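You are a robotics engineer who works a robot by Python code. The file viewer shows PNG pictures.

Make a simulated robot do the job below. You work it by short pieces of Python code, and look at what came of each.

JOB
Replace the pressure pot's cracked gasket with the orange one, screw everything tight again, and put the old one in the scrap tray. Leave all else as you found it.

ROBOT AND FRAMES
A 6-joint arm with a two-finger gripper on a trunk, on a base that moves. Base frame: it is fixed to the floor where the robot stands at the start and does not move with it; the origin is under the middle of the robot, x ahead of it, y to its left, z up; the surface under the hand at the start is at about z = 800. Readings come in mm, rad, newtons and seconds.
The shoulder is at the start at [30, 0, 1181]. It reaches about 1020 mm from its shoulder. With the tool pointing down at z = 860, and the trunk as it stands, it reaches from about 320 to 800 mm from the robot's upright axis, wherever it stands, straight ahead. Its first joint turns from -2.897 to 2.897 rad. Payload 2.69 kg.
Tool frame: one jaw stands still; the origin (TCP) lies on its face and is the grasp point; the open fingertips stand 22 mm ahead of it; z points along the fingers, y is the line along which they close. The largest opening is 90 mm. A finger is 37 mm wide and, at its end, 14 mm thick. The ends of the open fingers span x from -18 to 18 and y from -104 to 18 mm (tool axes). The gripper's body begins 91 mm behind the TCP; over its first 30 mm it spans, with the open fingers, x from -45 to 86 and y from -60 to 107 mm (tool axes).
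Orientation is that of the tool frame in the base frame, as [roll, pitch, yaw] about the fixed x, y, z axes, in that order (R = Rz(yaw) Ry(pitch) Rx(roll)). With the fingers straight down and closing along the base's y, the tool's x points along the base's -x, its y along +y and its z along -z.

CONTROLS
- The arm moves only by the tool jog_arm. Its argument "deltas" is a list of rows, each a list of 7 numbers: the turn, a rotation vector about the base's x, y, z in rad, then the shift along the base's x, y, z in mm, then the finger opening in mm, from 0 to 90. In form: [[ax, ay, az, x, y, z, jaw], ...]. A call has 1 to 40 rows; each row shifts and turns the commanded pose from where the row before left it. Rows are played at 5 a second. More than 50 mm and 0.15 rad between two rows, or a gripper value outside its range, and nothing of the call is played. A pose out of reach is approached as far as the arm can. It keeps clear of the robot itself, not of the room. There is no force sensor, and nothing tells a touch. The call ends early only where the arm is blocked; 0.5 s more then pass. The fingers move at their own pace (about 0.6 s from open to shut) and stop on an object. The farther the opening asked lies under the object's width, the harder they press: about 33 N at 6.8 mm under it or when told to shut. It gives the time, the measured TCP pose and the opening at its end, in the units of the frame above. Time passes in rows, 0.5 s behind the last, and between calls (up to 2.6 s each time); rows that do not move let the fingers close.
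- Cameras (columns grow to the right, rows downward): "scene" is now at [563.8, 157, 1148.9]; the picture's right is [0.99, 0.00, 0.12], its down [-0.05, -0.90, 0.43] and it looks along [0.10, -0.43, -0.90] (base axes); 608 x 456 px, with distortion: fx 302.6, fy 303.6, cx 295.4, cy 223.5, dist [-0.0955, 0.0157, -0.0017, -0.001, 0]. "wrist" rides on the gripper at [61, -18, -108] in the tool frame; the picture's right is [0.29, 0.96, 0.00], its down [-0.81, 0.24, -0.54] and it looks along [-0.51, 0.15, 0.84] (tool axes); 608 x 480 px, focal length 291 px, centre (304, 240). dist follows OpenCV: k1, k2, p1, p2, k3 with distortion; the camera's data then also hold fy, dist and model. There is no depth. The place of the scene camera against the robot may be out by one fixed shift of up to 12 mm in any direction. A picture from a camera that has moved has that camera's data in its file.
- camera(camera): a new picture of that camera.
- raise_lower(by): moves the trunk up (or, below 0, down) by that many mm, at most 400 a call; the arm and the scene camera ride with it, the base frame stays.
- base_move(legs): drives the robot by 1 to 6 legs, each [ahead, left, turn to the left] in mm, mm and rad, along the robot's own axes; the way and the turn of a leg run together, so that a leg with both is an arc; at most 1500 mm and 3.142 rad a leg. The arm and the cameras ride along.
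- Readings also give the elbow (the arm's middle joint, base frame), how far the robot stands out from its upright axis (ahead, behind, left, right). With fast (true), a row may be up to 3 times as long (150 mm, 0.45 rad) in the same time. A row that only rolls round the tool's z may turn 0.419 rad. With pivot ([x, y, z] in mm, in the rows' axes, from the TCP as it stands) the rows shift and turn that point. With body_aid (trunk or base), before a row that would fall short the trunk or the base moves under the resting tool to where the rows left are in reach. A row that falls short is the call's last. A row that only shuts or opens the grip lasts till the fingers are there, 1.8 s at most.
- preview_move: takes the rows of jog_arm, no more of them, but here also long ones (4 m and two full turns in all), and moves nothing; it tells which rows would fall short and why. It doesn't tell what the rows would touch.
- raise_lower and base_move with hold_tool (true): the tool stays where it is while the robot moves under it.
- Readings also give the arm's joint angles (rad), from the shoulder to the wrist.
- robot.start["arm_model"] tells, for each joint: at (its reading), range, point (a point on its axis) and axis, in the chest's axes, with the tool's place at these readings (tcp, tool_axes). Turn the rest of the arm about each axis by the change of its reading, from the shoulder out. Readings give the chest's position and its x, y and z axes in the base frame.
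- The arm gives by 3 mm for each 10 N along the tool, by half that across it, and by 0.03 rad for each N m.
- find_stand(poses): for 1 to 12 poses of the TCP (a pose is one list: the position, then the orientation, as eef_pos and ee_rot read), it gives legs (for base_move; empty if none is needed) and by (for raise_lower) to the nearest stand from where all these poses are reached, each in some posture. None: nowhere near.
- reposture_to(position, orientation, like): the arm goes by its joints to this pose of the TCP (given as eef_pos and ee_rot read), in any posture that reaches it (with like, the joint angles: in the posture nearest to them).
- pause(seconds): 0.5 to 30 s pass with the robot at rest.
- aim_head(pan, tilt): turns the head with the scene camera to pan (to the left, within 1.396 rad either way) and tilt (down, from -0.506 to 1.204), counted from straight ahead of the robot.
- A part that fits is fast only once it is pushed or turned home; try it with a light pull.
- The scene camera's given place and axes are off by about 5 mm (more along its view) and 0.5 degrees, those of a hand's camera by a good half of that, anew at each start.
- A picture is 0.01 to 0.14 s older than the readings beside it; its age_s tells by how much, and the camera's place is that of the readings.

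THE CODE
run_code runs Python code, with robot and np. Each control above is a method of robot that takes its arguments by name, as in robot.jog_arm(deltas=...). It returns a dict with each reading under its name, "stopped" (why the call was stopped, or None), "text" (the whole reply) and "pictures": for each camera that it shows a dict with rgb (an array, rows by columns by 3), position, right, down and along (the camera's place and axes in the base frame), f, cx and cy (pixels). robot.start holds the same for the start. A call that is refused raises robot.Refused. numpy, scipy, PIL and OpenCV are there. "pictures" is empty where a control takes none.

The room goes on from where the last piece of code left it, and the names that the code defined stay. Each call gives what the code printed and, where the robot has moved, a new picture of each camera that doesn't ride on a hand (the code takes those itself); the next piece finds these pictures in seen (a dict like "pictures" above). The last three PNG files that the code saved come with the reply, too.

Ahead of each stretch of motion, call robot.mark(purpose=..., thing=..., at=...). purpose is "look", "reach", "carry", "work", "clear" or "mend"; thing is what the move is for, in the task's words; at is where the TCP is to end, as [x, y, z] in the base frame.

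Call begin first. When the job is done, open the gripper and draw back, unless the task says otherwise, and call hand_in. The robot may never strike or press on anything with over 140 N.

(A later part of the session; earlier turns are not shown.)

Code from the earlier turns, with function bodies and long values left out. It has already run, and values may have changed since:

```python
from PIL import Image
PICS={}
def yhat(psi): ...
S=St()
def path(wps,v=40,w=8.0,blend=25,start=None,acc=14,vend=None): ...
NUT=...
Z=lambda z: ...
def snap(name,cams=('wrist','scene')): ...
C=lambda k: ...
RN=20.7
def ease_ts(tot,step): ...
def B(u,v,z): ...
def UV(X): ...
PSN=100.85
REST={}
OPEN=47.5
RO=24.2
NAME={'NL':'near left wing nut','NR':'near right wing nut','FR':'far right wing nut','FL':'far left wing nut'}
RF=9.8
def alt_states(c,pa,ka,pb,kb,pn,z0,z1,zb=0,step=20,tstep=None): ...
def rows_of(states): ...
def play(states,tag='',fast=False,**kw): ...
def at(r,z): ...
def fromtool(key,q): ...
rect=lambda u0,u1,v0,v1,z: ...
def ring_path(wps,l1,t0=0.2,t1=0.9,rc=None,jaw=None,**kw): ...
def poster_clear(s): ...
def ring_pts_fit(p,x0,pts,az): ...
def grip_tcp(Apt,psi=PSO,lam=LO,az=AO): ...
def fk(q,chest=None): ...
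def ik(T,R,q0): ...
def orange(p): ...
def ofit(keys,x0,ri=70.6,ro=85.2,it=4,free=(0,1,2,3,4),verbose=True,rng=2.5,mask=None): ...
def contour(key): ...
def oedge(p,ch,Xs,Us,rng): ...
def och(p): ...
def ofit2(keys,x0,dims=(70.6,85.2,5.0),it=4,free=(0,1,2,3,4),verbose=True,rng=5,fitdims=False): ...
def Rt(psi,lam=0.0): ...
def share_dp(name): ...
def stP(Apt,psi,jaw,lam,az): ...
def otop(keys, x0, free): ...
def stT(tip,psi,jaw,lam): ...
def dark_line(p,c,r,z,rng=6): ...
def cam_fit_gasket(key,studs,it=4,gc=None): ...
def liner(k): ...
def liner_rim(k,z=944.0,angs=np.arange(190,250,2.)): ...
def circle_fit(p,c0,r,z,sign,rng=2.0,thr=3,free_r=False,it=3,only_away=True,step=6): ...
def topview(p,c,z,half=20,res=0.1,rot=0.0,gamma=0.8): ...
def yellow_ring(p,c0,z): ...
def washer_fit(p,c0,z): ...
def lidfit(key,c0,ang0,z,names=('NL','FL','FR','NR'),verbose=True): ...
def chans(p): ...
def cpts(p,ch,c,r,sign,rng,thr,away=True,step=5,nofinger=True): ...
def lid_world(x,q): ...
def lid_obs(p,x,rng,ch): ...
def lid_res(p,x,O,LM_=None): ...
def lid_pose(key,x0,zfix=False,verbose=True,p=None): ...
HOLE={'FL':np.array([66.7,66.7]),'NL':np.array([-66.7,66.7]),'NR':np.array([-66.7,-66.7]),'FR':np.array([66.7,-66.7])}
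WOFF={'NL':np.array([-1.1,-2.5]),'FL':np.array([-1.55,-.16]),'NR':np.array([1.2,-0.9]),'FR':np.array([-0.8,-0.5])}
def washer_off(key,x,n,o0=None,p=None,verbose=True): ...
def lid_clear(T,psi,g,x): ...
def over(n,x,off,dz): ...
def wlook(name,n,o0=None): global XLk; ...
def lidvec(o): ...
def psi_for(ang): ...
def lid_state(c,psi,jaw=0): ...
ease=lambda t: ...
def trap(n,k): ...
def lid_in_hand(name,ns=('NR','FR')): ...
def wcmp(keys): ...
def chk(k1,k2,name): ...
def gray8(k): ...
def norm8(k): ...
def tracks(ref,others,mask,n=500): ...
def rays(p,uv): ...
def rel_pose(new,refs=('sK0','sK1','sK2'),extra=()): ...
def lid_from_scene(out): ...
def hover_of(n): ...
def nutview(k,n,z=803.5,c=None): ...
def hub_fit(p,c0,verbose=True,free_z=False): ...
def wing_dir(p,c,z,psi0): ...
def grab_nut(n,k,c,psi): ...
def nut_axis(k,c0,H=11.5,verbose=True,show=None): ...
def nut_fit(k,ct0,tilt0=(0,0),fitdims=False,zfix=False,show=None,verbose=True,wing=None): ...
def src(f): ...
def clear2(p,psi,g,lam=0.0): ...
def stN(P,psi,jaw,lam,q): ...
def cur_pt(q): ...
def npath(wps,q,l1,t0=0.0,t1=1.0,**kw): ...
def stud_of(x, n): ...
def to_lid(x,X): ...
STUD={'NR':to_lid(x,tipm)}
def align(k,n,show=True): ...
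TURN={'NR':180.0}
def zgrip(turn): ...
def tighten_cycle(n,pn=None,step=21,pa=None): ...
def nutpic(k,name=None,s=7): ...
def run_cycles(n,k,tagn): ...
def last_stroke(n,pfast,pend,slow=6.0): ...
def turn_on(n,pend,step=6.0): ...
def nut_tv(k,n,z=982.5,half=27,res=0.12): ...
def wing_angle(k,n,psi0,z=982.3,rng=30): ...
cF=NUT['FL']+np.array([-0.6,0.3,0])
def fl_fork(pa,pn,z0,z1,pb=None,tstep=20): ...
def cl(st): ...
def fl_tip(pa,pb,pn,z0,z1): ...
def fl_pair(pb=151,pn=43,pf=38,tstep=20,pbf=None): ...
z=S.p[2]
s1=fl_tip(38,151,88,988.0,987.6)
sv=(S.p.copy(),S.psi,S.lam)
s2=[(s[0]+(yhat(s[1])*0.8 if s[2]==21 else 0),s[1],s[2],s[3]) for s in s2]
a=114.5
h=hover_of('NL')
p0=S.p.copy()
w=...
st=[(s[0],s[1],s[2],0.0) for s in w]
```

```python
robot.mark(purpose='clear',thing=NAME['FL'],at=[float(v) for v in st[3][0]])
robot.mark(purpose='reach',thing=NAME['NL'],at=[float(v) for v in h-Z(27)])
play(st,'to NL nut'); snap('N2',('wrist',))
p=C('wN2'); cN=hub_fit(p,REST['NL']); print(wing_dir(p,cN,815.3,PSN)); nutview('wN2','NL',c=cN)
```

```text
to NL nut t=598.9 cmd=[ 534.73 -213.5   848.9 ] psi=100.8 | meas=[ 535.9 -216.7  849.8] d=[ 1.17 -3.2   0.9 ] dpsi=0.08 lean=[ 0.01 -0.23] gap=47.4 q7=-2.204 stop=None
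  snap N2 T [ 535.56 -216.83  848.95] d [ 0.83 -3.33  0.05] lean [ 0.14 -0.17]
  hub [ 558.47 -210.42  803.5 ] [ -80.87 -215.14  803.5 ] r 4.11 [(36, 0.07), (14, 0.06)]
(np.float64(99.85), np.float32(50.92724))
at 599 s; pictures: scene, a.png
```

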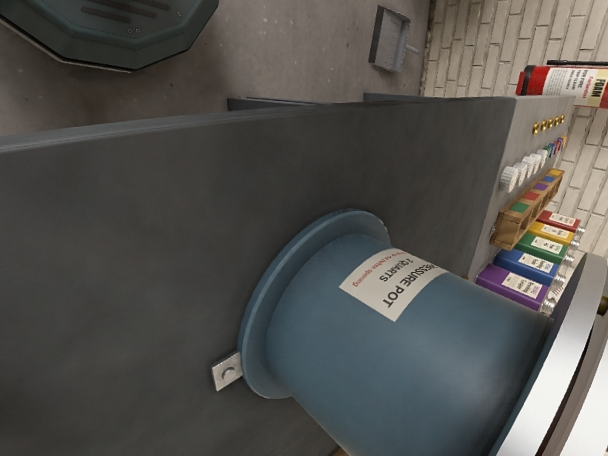

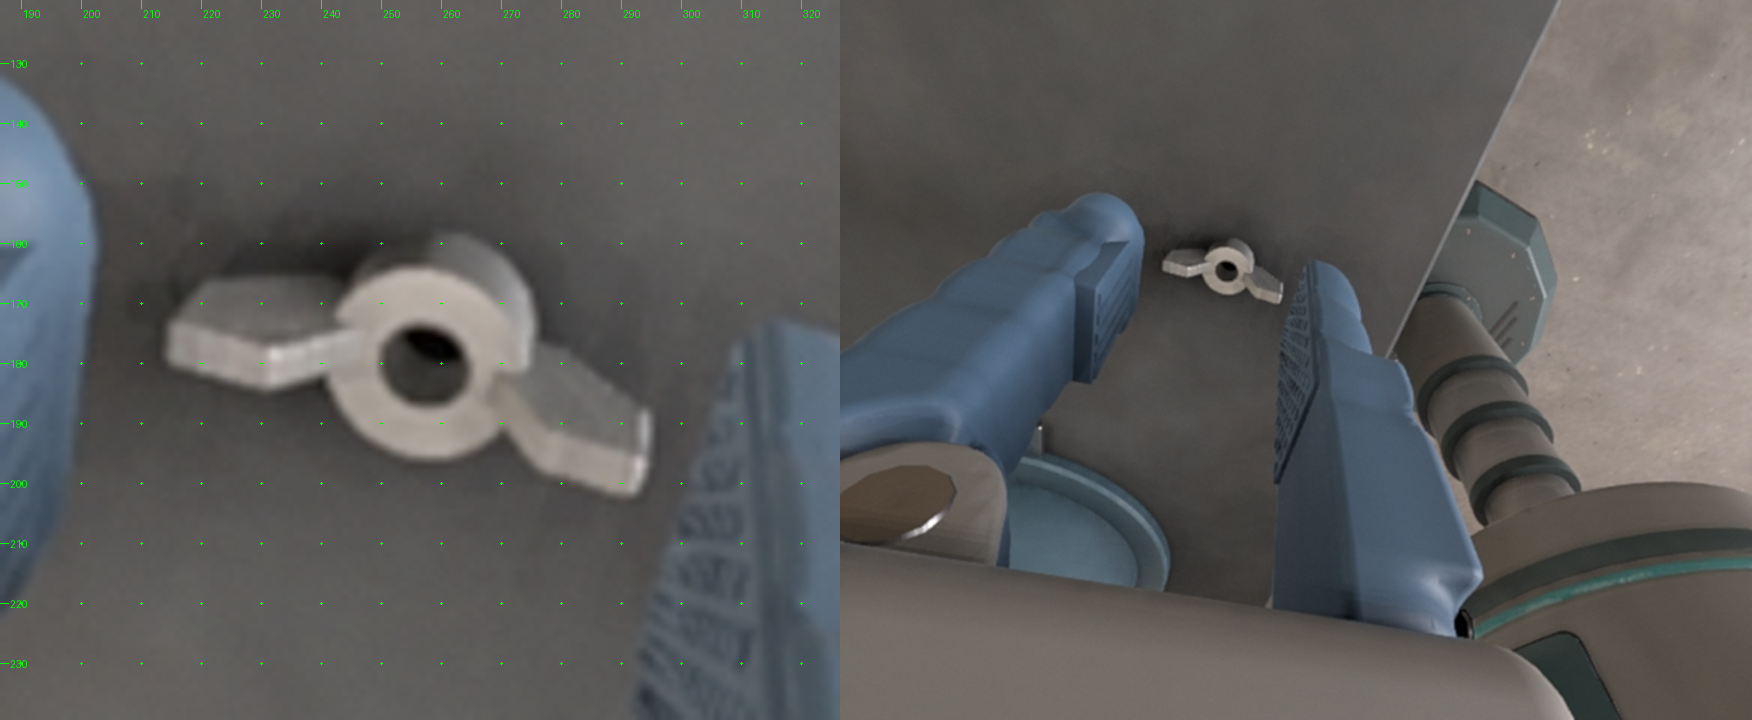

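```python
dT=S.p-PICS['wN2']['T']
grab_nut('NL','wN2',cN-dT*0.25,99.8)
xn,a,b=nut_fit('wgNL',fromtool('wgNL',[-0.1,-21.1,15.8]),show='b.png')
```

```text
grip NL t=601.5 cmd=[ 537.15 -211.5   821.86] psi=99.8 | meas=[ 538.7 -213.8  823.2] d=[ 1.55 -2.3   1.34] dpsi=0.10 lean=[-0.05  0.11] gap=40.8 q7=-2.21 stop=None
  snap gNL T [ 537.56 -214.01  822.84] d [ 0.4  -2.51  0.98] lean [0.03 0.25]
  hub [ 557.3  -209.9   804.66] [ -81.92 -214.41  804.66] r 4.17 [(36, 0.05), (14, 0.06)]
  hub in tool [ -0.56 -20.14  18.2 ]
   wgNL top [ -0.88 -20.14  18.86] bottom [ -0.99 -20.14  31.04] tilt [-0.5  0. ] [ 9.25  4.11 12.18] [(42, 0.04), (72, 0.06), (28, 0.06), (15, 0.04)]
at 602 s; pictures: scene, a.png, b.png
```

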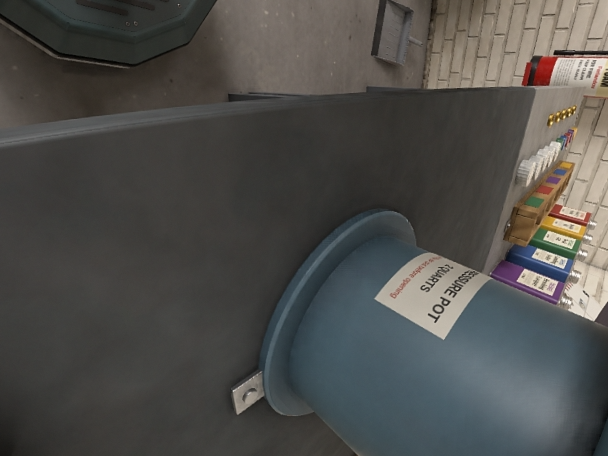

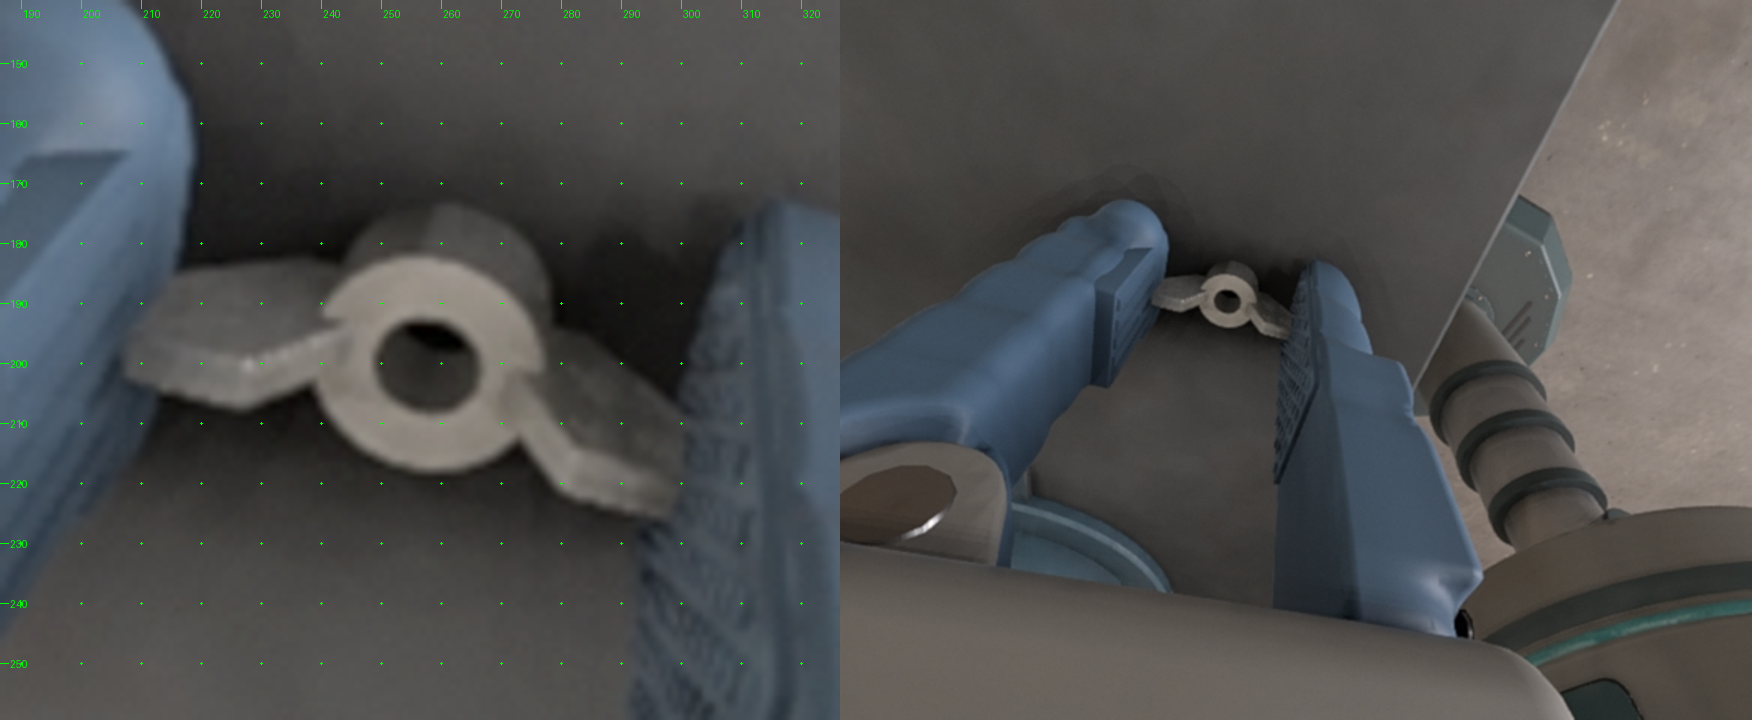

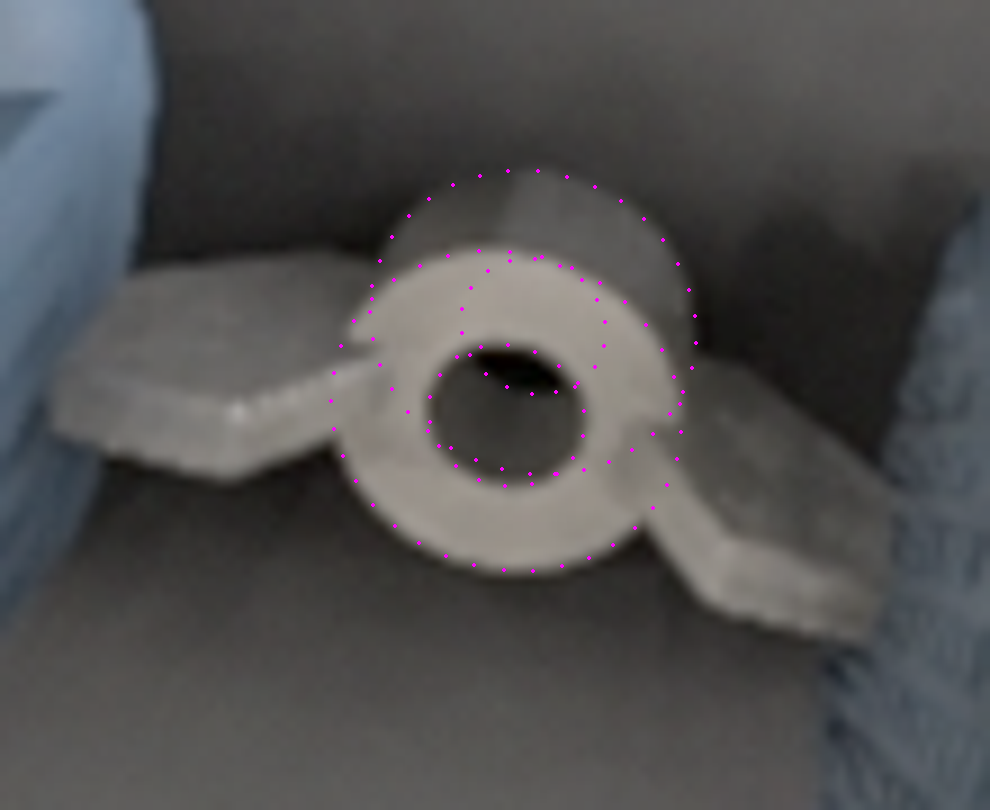

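```python
NB=b.copy(); LAM=0.0; E=180.0
p0=cur_pt(NB)
st=npath([(p0+Z(45),99.8,32,25),(B(-85,-150,1016),125,32),(NUT['NL']+Z(1018),E,32),(NUT['NL']+Z(984.5),E,32,12)],NB,LAM,v=42,w=8,blend=30)
for s in st: print(s[0].round(1),round(s[1],1),round(s[3],1),UV(s[0]+Rt(s[1],s[3])@NB).round(0),clear2(s[0],s[1],40.8,s[3]))
print(robot.preview_move(deltas=rows_of(st))['text'][:400])
print([(a,clear2(NUT['NL']+yhat(a)*RN+Z(988),a,40.7)[0]) for a in range(180,-100,-12)])
print([(a,clear2(NUT['NL']+yhat(a)*RO+Z(988),a,47.5)[0]) for a in range(180,-100,-12)])
print([(a,clear2(NUT['NL']+yhat(a)*10.5+Z(988),a,23)[0]) for a in range(180,-160,-12)])
```

```text
[ 537.2 -211.5  833.5] 99.8 0.0 [ -82. -212.  802.] (134.9, 'gland')
[ 537.  -211.   856.9] 100.0 0.0 [ -82. -211.  826.] (134.2, 'gland')
[ 535.5 -204.9  890. ] 103.0 0.0 [ -82. -204.  859.] (125.4, 'gland')
[ 533.1 -194.1  927.7] 108.3 0.0 [ -83. -191.  897.] (110.4, 'gland')
[ 530.7 -183.3  965.5] 113.6 0.0 [ -84. -178.  934.] (96.8, 'gland')
[ 528.6 -172.4 1003.2] 118.9 0.0 [ -84. -165.  972.] (84.2, 'gland')
[ 526.4 -157.8 1038.5] 125.0 0.0 [ -84. -148. 1007.] (75.2, 'blue')
[ 524.9 -131.9 1047.3] 132.6 0.0 [ -82. -120. 1016.] (55.7, 'blue')
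[ 523.7 -103.8 1047.6] 140.2 0.0 [ -80.  -90. 1017.] (37.1, 'blue')
[ 522.8  -75.4 1047.9] 147.7 0.0 [ -77.  -60. 1017.] (32.7, 'blue')
[ 522.1  -46.7 1048.1] 155.3 0.0 [ -75.  -31. 1017.] (34.6, 'yel')
[ 521.5  -17.7 1048.4] 162.9 0.0 [ -72.   -1. 1017.] (30.4, 'red')
[ 520.9   11.7 1048.7] 170.5 0.0 [ -70.   29. 1018.] (24.8, 'red')
[ 520.5   36.8 1048.9] 177.0 0.0 [ -68.   55. 1018.] (33.2, 'red')
[ 520.4   48.6 1036.2] 179.9 0.0 [ -67.   66. 1005.] (28.4, 'yel')
[ 520.3   48.8 1024.4] 180.0 0.0 [-67.  67. 993.] (20.3, 'yel')
[ 520.3   48.8 1015.5] 180.0 0.0 [-67.  67. 984.] (17.3, 'yel')
every row is in reach
[(180, 16.9), (168, 17.7), (156, 20.3), (144, 22.6), (132, 14.7), (120, 9.1), (108, 4.9), (96, 5.0), (84, 5.9), (72, 4.4), (60, 8.2), (48, 11.0), (36, 7.3), (24, 8.8), (12, 7.8), (0, 8.4), (-12, 12.6), (-24, 18.6), (-36, 20.6), (-48, 14.0), (-60, 10.1), (-72, 8.2), (-84, 10.3), (-96, 10.8)]
[(180, 13.5), (168, 15.2), (156, 18.7), (144, 22.6), (132, 14.1), (120, 7.6), (108, 3.0), (96, 2.7), (84, 3.7), (72, 2.2), (60, 6.5), (48, 9.2), (36, 5.1), (24, 6.5), (12, 5.5), (0, 6.5), (-12, 11.2), (-24, 18.2), (-36, 20.6), (-48, 12.8), (-60, 7.5), (-72, 4.9), (-84, 6.8), (-96, 7.3)]
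[(180, 26.7), (168, 25.8), (156, 26.4), (144, 22.6), (132, 14.6), (120, 8.6), (108, 4.5), (96, 4.5), (84, 5.3), (72, 3.9), (60, 7.7), (48, 12.8), (36, 11.0), (24, 12.5), (12, 11.6), (0, 11.6), (-12, 15.2), (-24, 19.8), (-36, 22.5), (-48, 19.3), (-60, 17.7), (-72, 18.0), (-84, 20.5), (-96, 21.0), (-108, 18.5), (-120, 17.5), (-132, 18.9), (-144, 21.5), (-156, 26.0)]
at 602 s; pictures: scene
```

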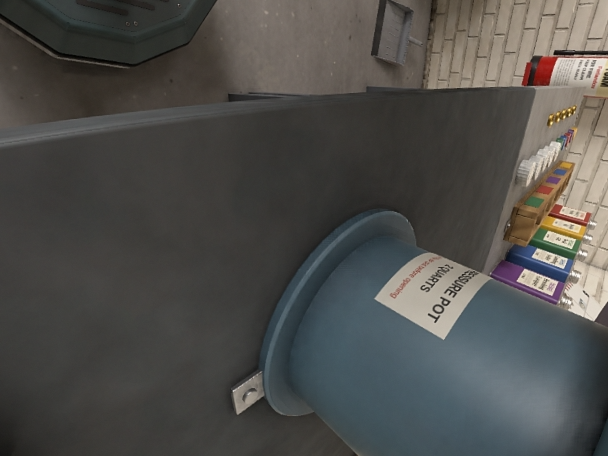

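```python
robot.mark(purpose='carry',thing=NAME['NL'],at=[float(v) for v in stN(NUT['NL']+Z(963),E,32,LAM,NB)[0]])
play(st,'carry NL'); snap('C0',('wrist',))
Image.fromarray(PICS['wC0']['rgb']).resize((1216,960),Image.BICUBIC).save('b.png')
STUD['NL']=np.r_[HOLE['NL']+WOFF['NL'],22.0]
e,x=align('wC0','NL'); o=washer_off('wC0',x,'NL')
xn,a,b=nut_fit('wC0',fromtool('wC0',[-0.88,-20.14,18.86]))
Image.fromarray(np.hstack([nutpic('wgNL'),nutpic('wC0')])).save('c.png')
```

```text
carry NL t=606.0 cmd=[ 520.35   48.84 1015.54] psi=180.0 | meas=[ 520.8   46.5 1017.7] d=[ 0.45 -2.34  2.16] dpsi=-0.12 lean=[-0.11  0.26] gap=40.8 q7=-2.923 stop=None
  snap C0 T [ 520.31   48.28 1017.76] d [-0.04 -0.55  2.22] lean [-0.21  0.21]
wC0 [ -0.8    1.79 957.8 ] -0.06 [('edge', 61, 0.09), ('guide', 34, 0.09), ('red', 38, 0.09), ('knob', 38, 0.13), ('yel', 36, 0.11)]
  stud - nut bottom [-0.85  1.71 -7.  ] nut bottom height (lid 956.5 frame) 985.5
   wC0 NL off [ 1.03 -1.59] |1.89| [(25, 0.11), (20, 0.09)]
   wC0 top [ -1.11 -20.04  19.53] bottom [ -1.5  -20.18  31.71] tilt [-1.8 -0.7] [ 9.25  4.11 12.18] [(42, 0.11), (72, 0.15), (22, 0.06), (15, 0.04)]
at 606 s; pictures: scene, b.png, a.png, c.png
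```

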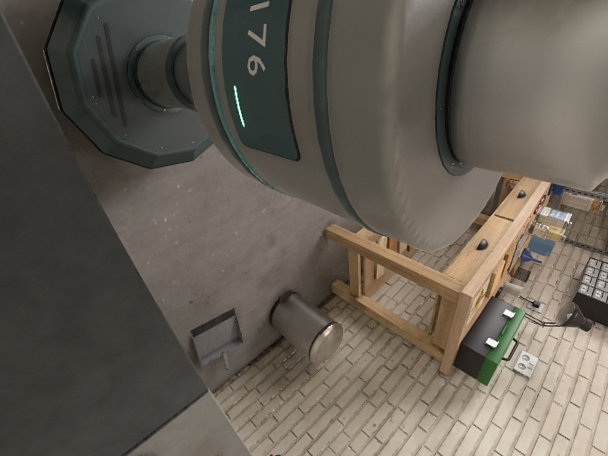

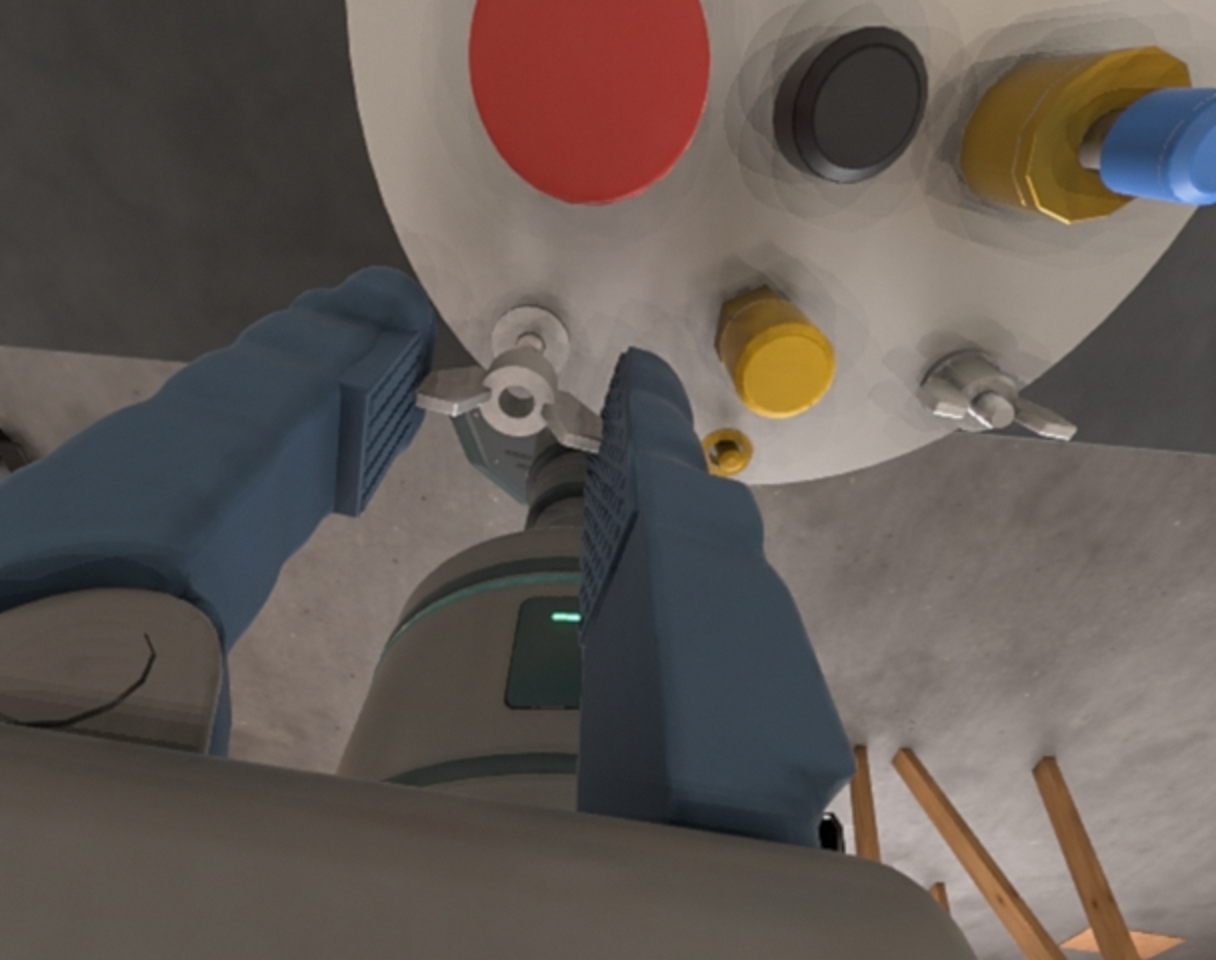

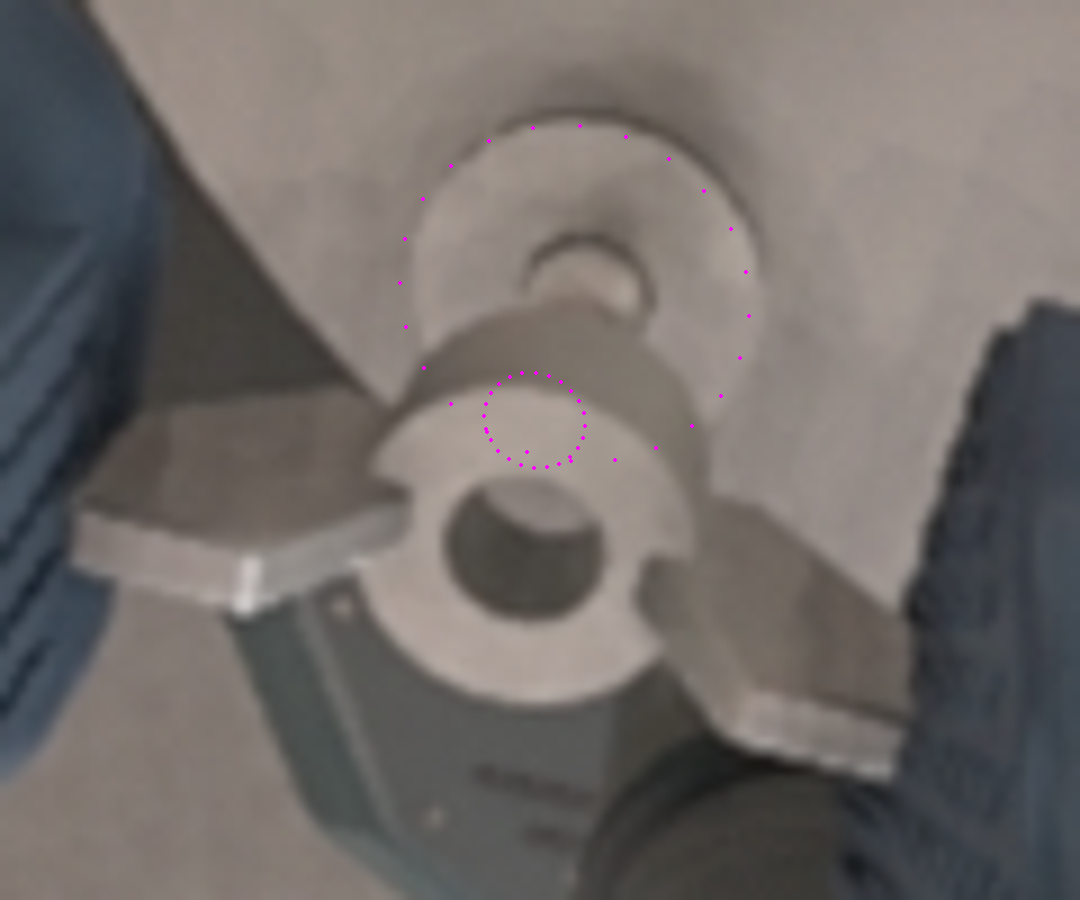

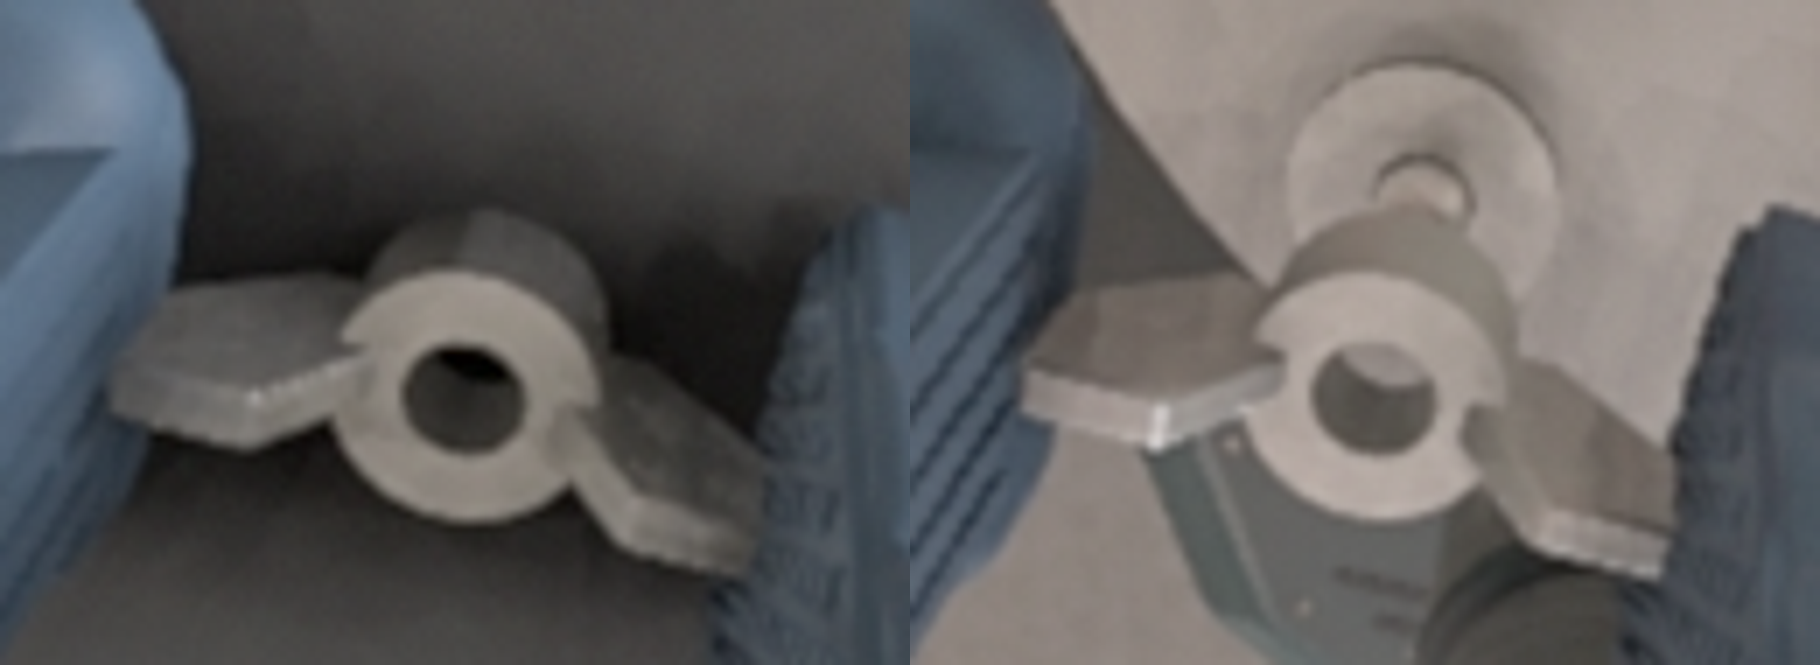

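```python
STUD['NL']=np.r_[HOLE['NL']+[0.8,-1.5],22.0]
e,x=align('wC0','NL',show=False)
q=cur_pt(NB); d=np.r_[e[:2],0]; print(q,d)
st=[stN(q+d*w-Z(z),E,32,LAM,NB) for w,z in ((0.7,1.2),(1,3.5),(1,6),(1,8.3),(1,10.5))]
play(st,'onto stud'); snap('C1',('wrist',))
e,x=align('wC1','NL')
```

```text
wC0 [ -0.8    1.79 957.8 ] -0.06 [('edge', 61, 0.09), ('guide', 34, 0.09), ('red', 38, 0.09), ('knob', 38, 0.13), ('yel', 36, 0.11)]
  stud - nut bottom [ 0.05  0.88 -7.  ] nut bottom height (lid 956.5 frame) 985.5
[519.36  68.97 984.5 ] [0.05 0.88 0.  ]
onto stud t=607.2 cmd=[ 520.39   49.72 1005.04] psi=180.0 | meas=[ 522.    47.8 1010.9] d=[ 1.61 -1.92  5.86] dpsi=-0.17 lean=[-0.29  0.38] gap=40.5 q7=-2.937 stop=None
  snap C1 T [ 521.12   47.41 1010.18] d [ 0.73 -2.3   5.14] lean [-0.16  0.63]
wC1 [ -0.49   1.82 957.33] 0.0 [('edge', 60, 0.24), ('guide', 29, 0.1), ('red', 37, 0.05), ('knob', 38, 0.26), ('yel', 35, 0.16)]
  stud - nut bottom [-0.54  1.53 -0.04] nut bottom height (lid 956.5 frame) 978.54
at 607 s; pictures: scene, a.png
```

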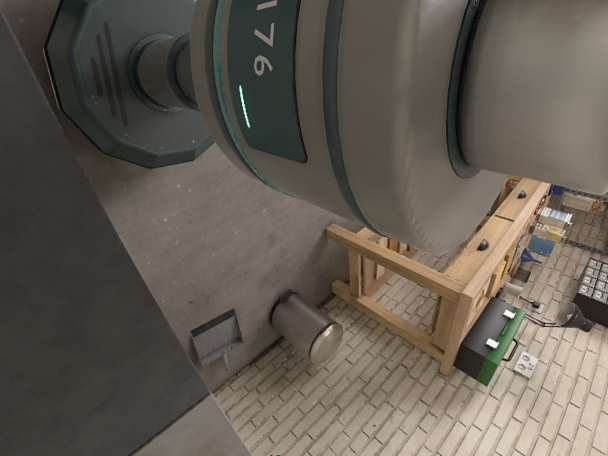

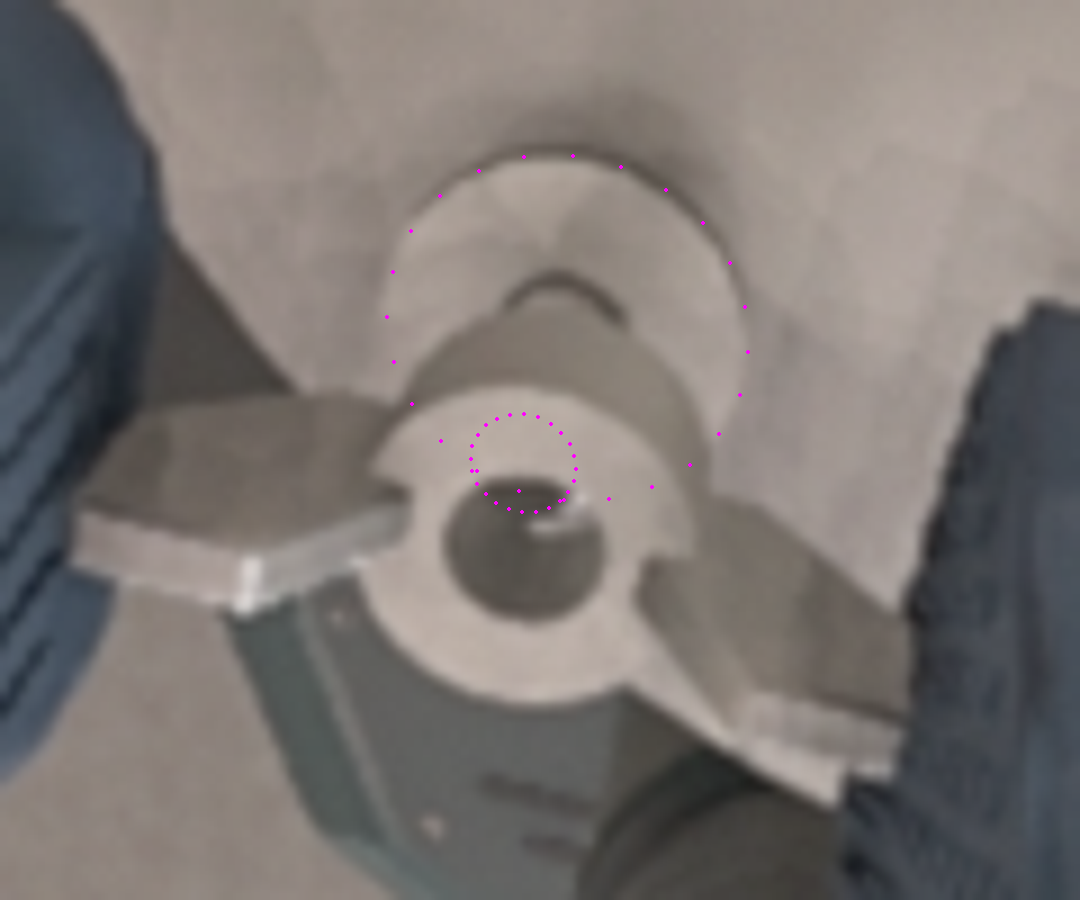

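```python
q=cur_pt(NB); d=np.array([-0.7,2.1,0])
st=[stN(q+d*w-Z(z),E,32,LAM,NB) for w,z in ((0.3,-1.6),(0.75,-1.8),(1,-1.2),(1,0.3),(1,2))]
play(st,'onto stud'); snap('C2',('wrist',))
e,x=align('wC2','NL')
```

```text
onto stud t=608.7 cmd=[ 519.69   51.82 1003.04] psi=180.0 | meas=[ 520.4   49.3 1006.2] d=[ 0.71 -2.52  3.16] dpsi=-0.17 lean=[-0.17  0.15] gap=40.8 q7=-2.916 stop=None
  snap C2 T [ 519.16   49.92 1005.5 ] d [-0.53 -1.89  2.46] lean [-0.09  0.3 ]
wC2 [ -1.41   2.37 956.73] 0.05 [('edge', 54, 0.1), ('guide', 32, 0.06), ('red', 37, 0.09), ('knob', 37, 0.16), ('yel', 36, 0.09)]
  stud - nut bottom [ 0.32 -0.49  4.17] nut bottom height (lid 956.5 frame) 974.33
at 609 s; pictures: scene, a.png
```

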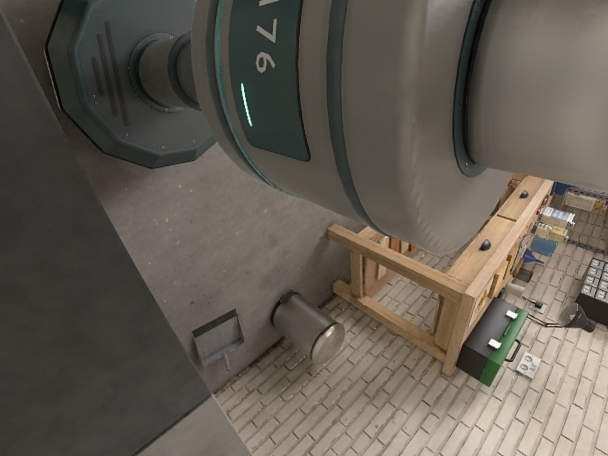

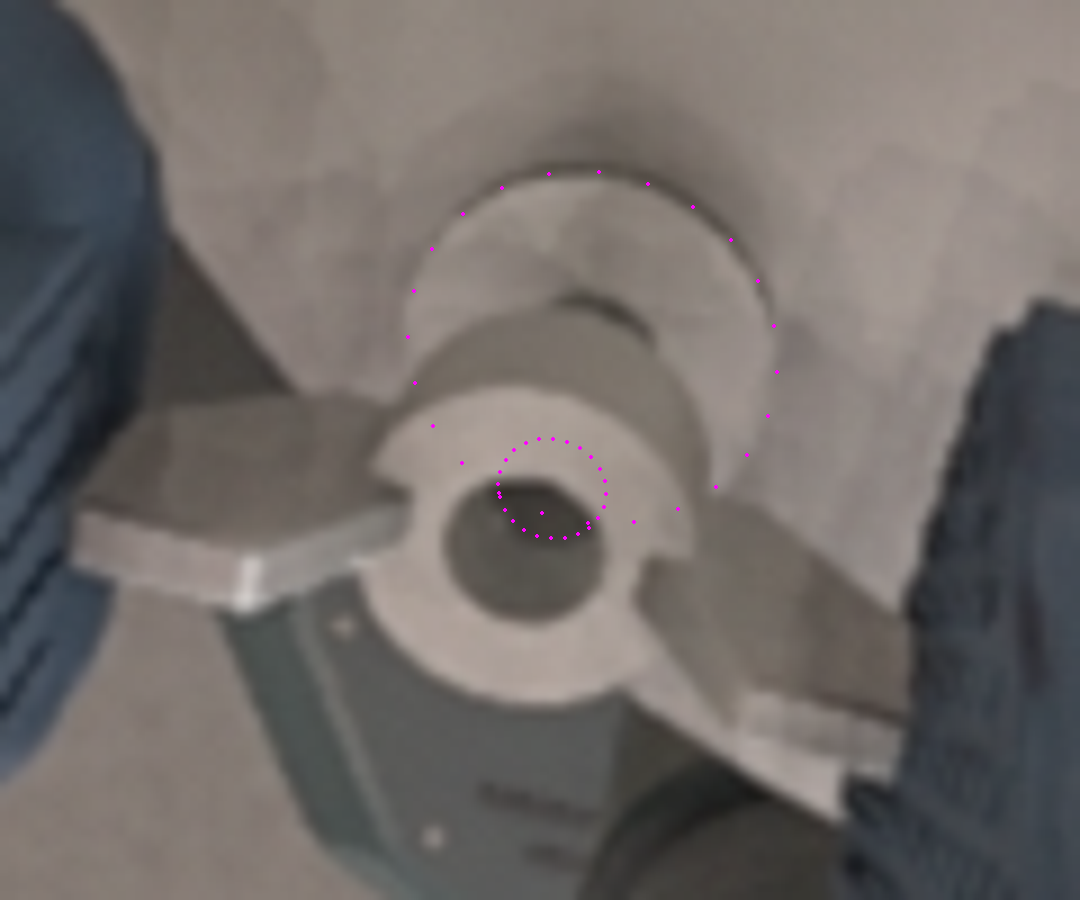

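```python
q=cur_pt(NB); NB=np.array([-0.9,-20.5,31.0]); q=cur_pt(NB)+[0.2,-0.4,0]; cc=NUT['NL']+[-0.3,0.7,0]
st=[stN(np.r_[q[:2],z],E,32,0.0,NB) for z in (970,966.5,963.3,961.3,960.7)]
for t in ease_ts(188,17):
    a=E-188*t; w=min(1,1.6*t); st.append(stN(np.r_[q[:2]*(1-w)+cc[:2]*w,960.7-0.2*t],a,32,0.0,NB))
print(cl(st))
robot.mark(purpose='work',thing=NAME['NL'],at=[float(v) for v in st[-1][0]])
play(st,'NL first',fast=True); TURN['NL']=188.; snap('C3',('wrist',))
nutpic('wC3','b.png')
st=tighten_cycle('NL'); print(cl(st))
```

```text
[(180, 32, 19.8), (180, 32, 19.8), (180, 32, 19.8), (180, 32, 19.8), (180, 32, 19.8), (172, 32, 19.4), (156, 32, 21.8), (141, 32, 21.1), (125, 32, 11.4), (110, 32, 5.6), (94, 32, 5.8), (78, 32, 4.9), (62, 32, 8.0), (47, 32, 10.4), (31, 32, 8.2), (16, 32, 9.3), (0, 32, 9.7), (-8, 32, 12.7)]
NL first t=612.6 cmd=[521.02  90.1  991.5 ] psi=-8.0 | meas=[521.6  88.7 994.1] d=[ 0.58 -1.4   2.6 ] dpsi=0.17 lean=[-0.2  -0.18] gap=40.1 q7=0.466 stop=None
  snap C3 T [522.17  89.24 992.8 ] d [ 1.15 -0.86  1.3 ] lean [-0.14 -0.27]
[(-8, 47.5, 7.5), (-8, 47.5, 9.0), (2, 47.5, 6.0), (22, 47.5, 8.0), (42, 47.5, 9.9), (62, 47.5, 10.1), (82, 47.5, 10.0), (102, 47.5, 8.0), (122, 47.5, 10.9), (142, 47.5, 21.2), (162, 47.5, 16.5), (172, 47.5, 15.4), (172, 42.5, 17.0), (172, 32, 17.0), (172, 32, 17.0), (162, 32, 18.9), (142, 32, 21.2), (122, 32, 9.9), (102, 32, 4.4), (82, 32, 5.5), (62, 32, 7.6), (42, 32, 8.6), (22, 32, 8.8), (2, 32, 8.0), (-8, 32, 11.5)]
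at 613 s; pictures: scene, b.png
```

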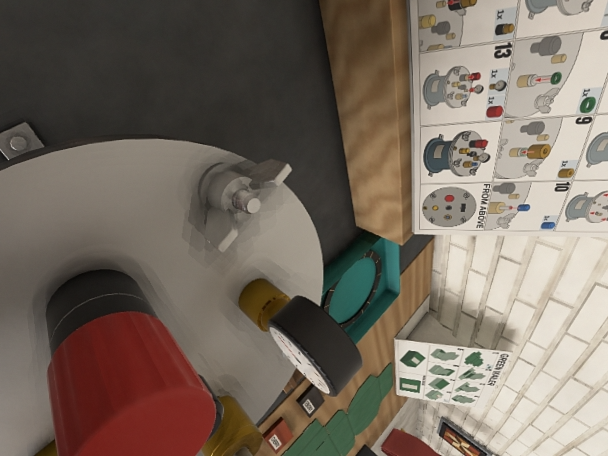

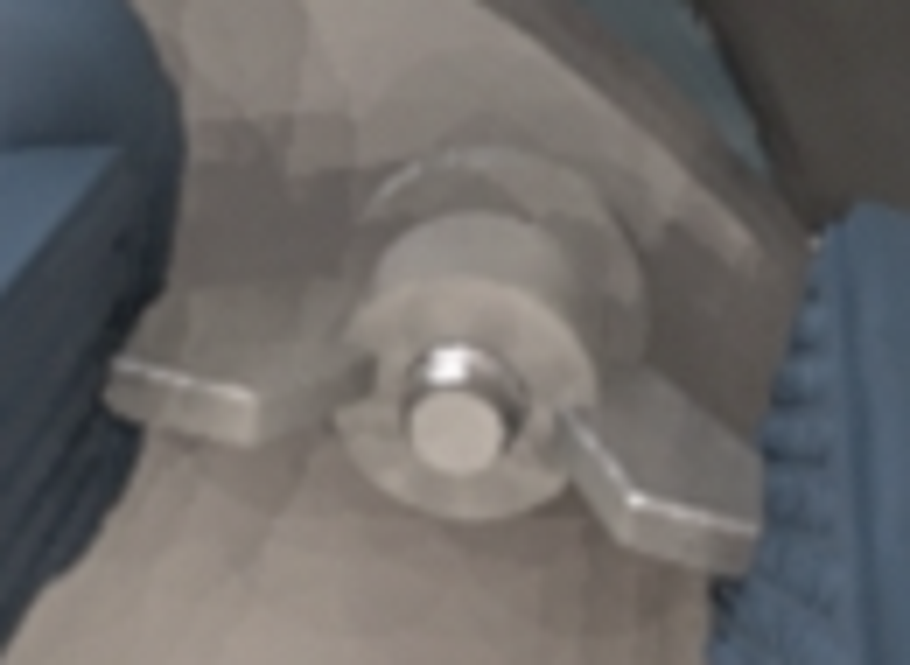

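```python
robot.mark(purpose='work',thing=NAME['NL'],at=[float(v) for v in NUT['NL']+yhat(-8)*RN+Z(988.6)])
run_cycles('NL',5,'tNL')
```

```text
NL 368 t=618.1 cmd=[522.24  89.47 991.12] psi=-8.0 | meas=[520.8  90.7 993.2] d=[-1.44  1.23  2.08] dpsi=-0.17 lean=[-0.61  0.18] gap=40.1 q7=0.447 stop=None
  snap tNL368 T [520.19  87.96 992.85] d [-2.05 -1.51  1.73] lean [-0.69  0.02]
NL 548 t=623.9 cmd=[522.24  89.47 990.5 ] psi=-8.0 | meas=[521.1  90.8 989.6] d=[-1.14  1.33 -0.9 ] dpsi=0.17 lean=[-0.55  0.63] gap=39.9 q7=0.421 stop=None
  snap tNL548 T [521.3   89.44 988.54] d [-0.94 -0.03 -1.95] lean [-0.49  0.46]
NL 728 t=630.0 cmd=[522.24  89.47 989.87] psi=-8.0 | meas=[521.9  89.2 991.7] d=[-0.34 -0.27  1.83] dpsi=0.23 lean=[-0.29  0.01] gap=40.4 q7=0.452 stop=None
  snap tNL728 T [520.91  88.5  991.55] d [-1.33 -0.97  1.67] lean [-0.32 -0.  ]
NL 908 t=635.8 cmd=[522.24  89.47 989.25] psi=-8.0 | meas=[521.4  89.4 991.5] d=[-0.84 -0.07  2.25] dpsi=0.12 lean=[-0.43  0.21] gap=40.4 q7=0.452 stop=None
  snap tNL908 T [520.4   88.65 991.37] d [-1.84 -0.82  2.13] lean [-0.39  0.04]
NL 1088 t=642.0 cmd=[522.24  89.47 988.62] psi=-8.0 | meas=[522.4  90.1 991.6] d=[0.16 0.63 2.98] dpsi=0.12 lean=[-0.17 -0.36] gap=40.4 q7=0.469 stop=None
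  snap tNL1088 T [520.83  89.4  991.9 ] d [-1.41 -0.07  3.28] lean [-0.21 -0.39]
at 642 s; pictures: scene, a.png
```

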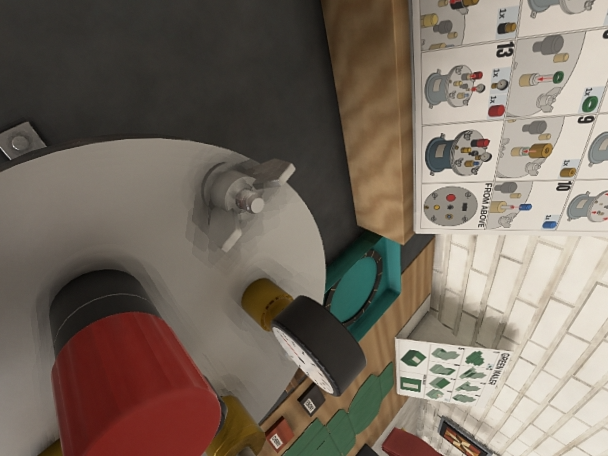

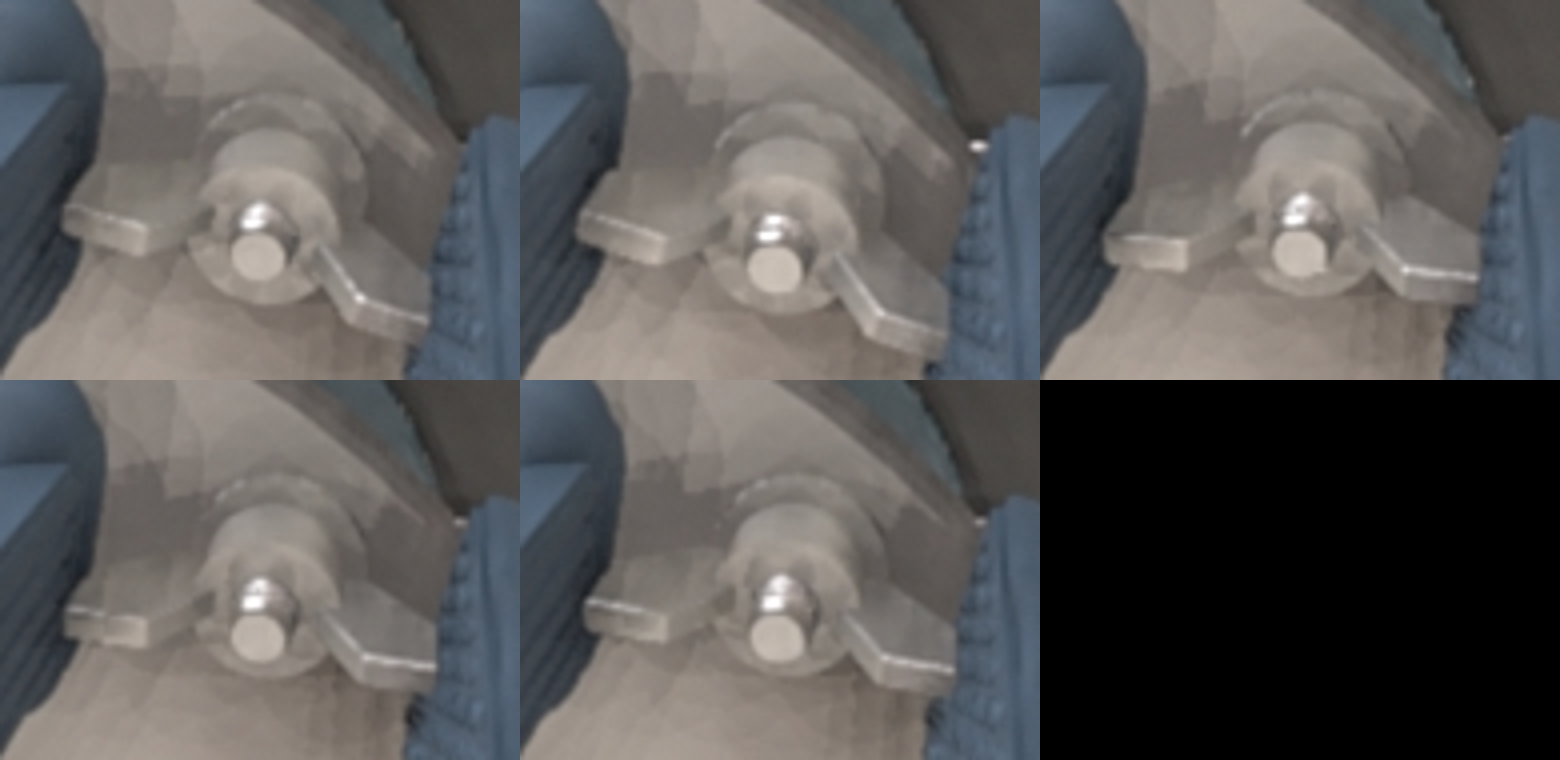

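```python
st=tighten_cycle('NL',pn=-66); print(cl(st)[-6:])
play(st,'NL 7',fast=True); TURN['NL']+=238; snap('C4',('wrist',))
Image.fromarray(nut_tv('wC4','NL')).save('a.png'); nutpic('wC4','b.png')
```

```text
[(23, 32, 8.9), (3, 32, 7.7), (-16, 32, 14.6), (-36, 32, 20.5), (-56, 32, 11.0), (-66, 32, 8.5)]
NL 7 t=648.9 cmd=[538.27  77.39 987.8 ] psi=-66.0 | meas=[538.7  78.  990.9] d=[0.43 0.61 3.1 ] dpsi=-0.15 lean=[-0.08  0.09] gap=40.9 q7=1.433 stop=None
  snap C4 T [538.05  76.95 989.25] d [-0.21 -0.45  1.45] lean [-0.07  0.01]
at 649 s; pictures: scene, a.png, b.png
```

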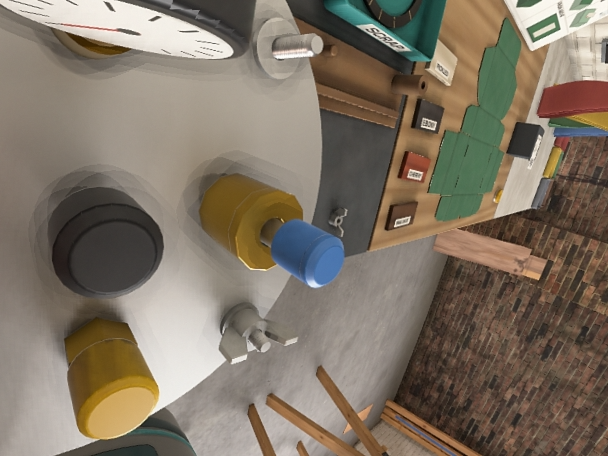

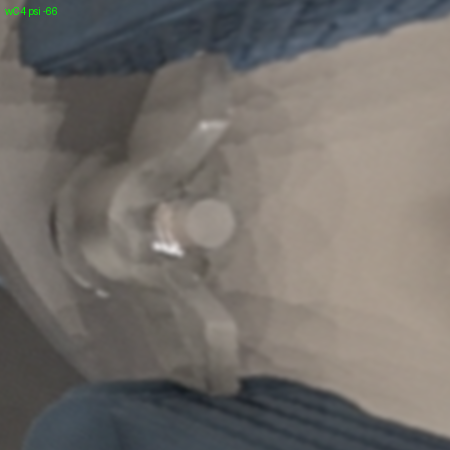

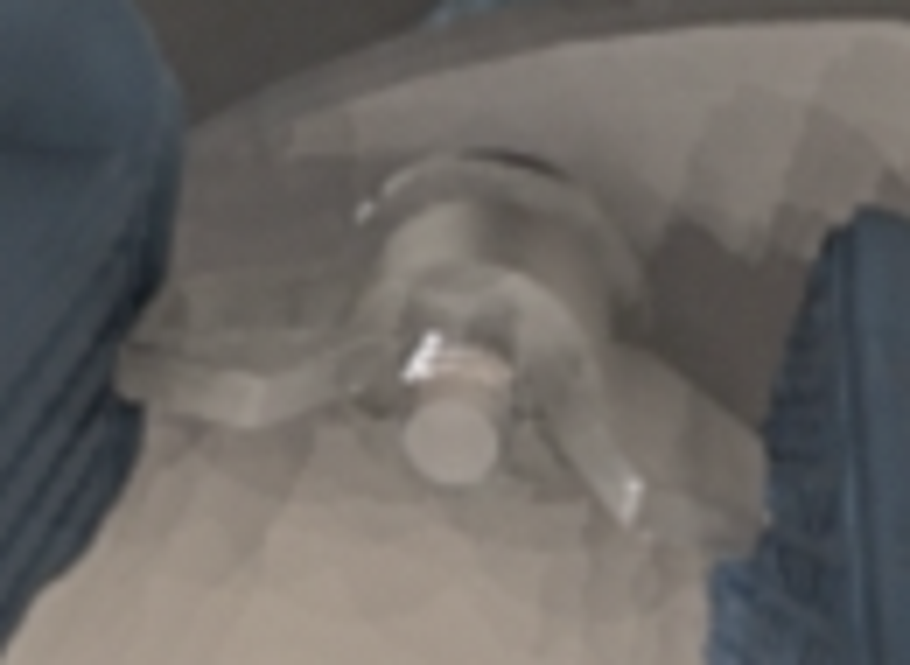

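```python
def to_fork(n,pn_nut,pend,z=987.7,cc=None,tstep=12):
    cc=NUT[n] if cc is None else cc
    st=[(s[0],s[1],s[2],0.0) for s in alt_states(cc,S.psi,'tip',pn_nut+72,'fork',pend,z,z,step=19,tstep=tstep)]
    return [(s[0]+(yhat(s[1])*0.8 if s[2]==21 else 0),s[1],s[2],s[3]) for s in st]
st=to_fork('NL',-66.8,-84); print(cl(st))
robot.mark(purpose='work',thing=NAME['NL'],at=[float(v) for v in st[-1][0]])
play(st,'NL fork',fast=True); snap('C5',('wrist',))
Image.fromarray(np.hstack([nut_tv('wC4','NL'),nut_tv('wC5','NL')])).save('a.png')
```

```text
[(-66, 47.5, 8.3), (-66, 47.5, 6.5), (-57, 47.5, 8.5), (-39, 47.5, 18.3), (-22, 47.5, 15.7), (-4, 47.5, 2.3), (5, 38, 3.2), (5, 27, 7.4), (5, 21, 12.4), (0, 21, 12.9), (-12, 21, 16.1), (-23, 21, 19.8), (-34, 21, 23.2), (-45, 21, 19.9), (-56, 21, 18.1), (-67, 21, 17.5), (-78, 21, 19.2), (-84, 21, 20.4)]
NL fork t=653.1 cmd=[529.9   70.08 987.7 ] psi=-84.0 | meas=[529.6  67.3 989.8] d=[-0.3  -2.78  2.1 ] dpsi=-0.43 lean=[-0.16  0.16] gap=20.6 q7=1.728 stop=None
  snap C5 T [529.44  67.49 991.23] d [-0.46 -2.59  3.53] lean [-0.21  0.18]
at 653 s; pictures: scene, a.png
```

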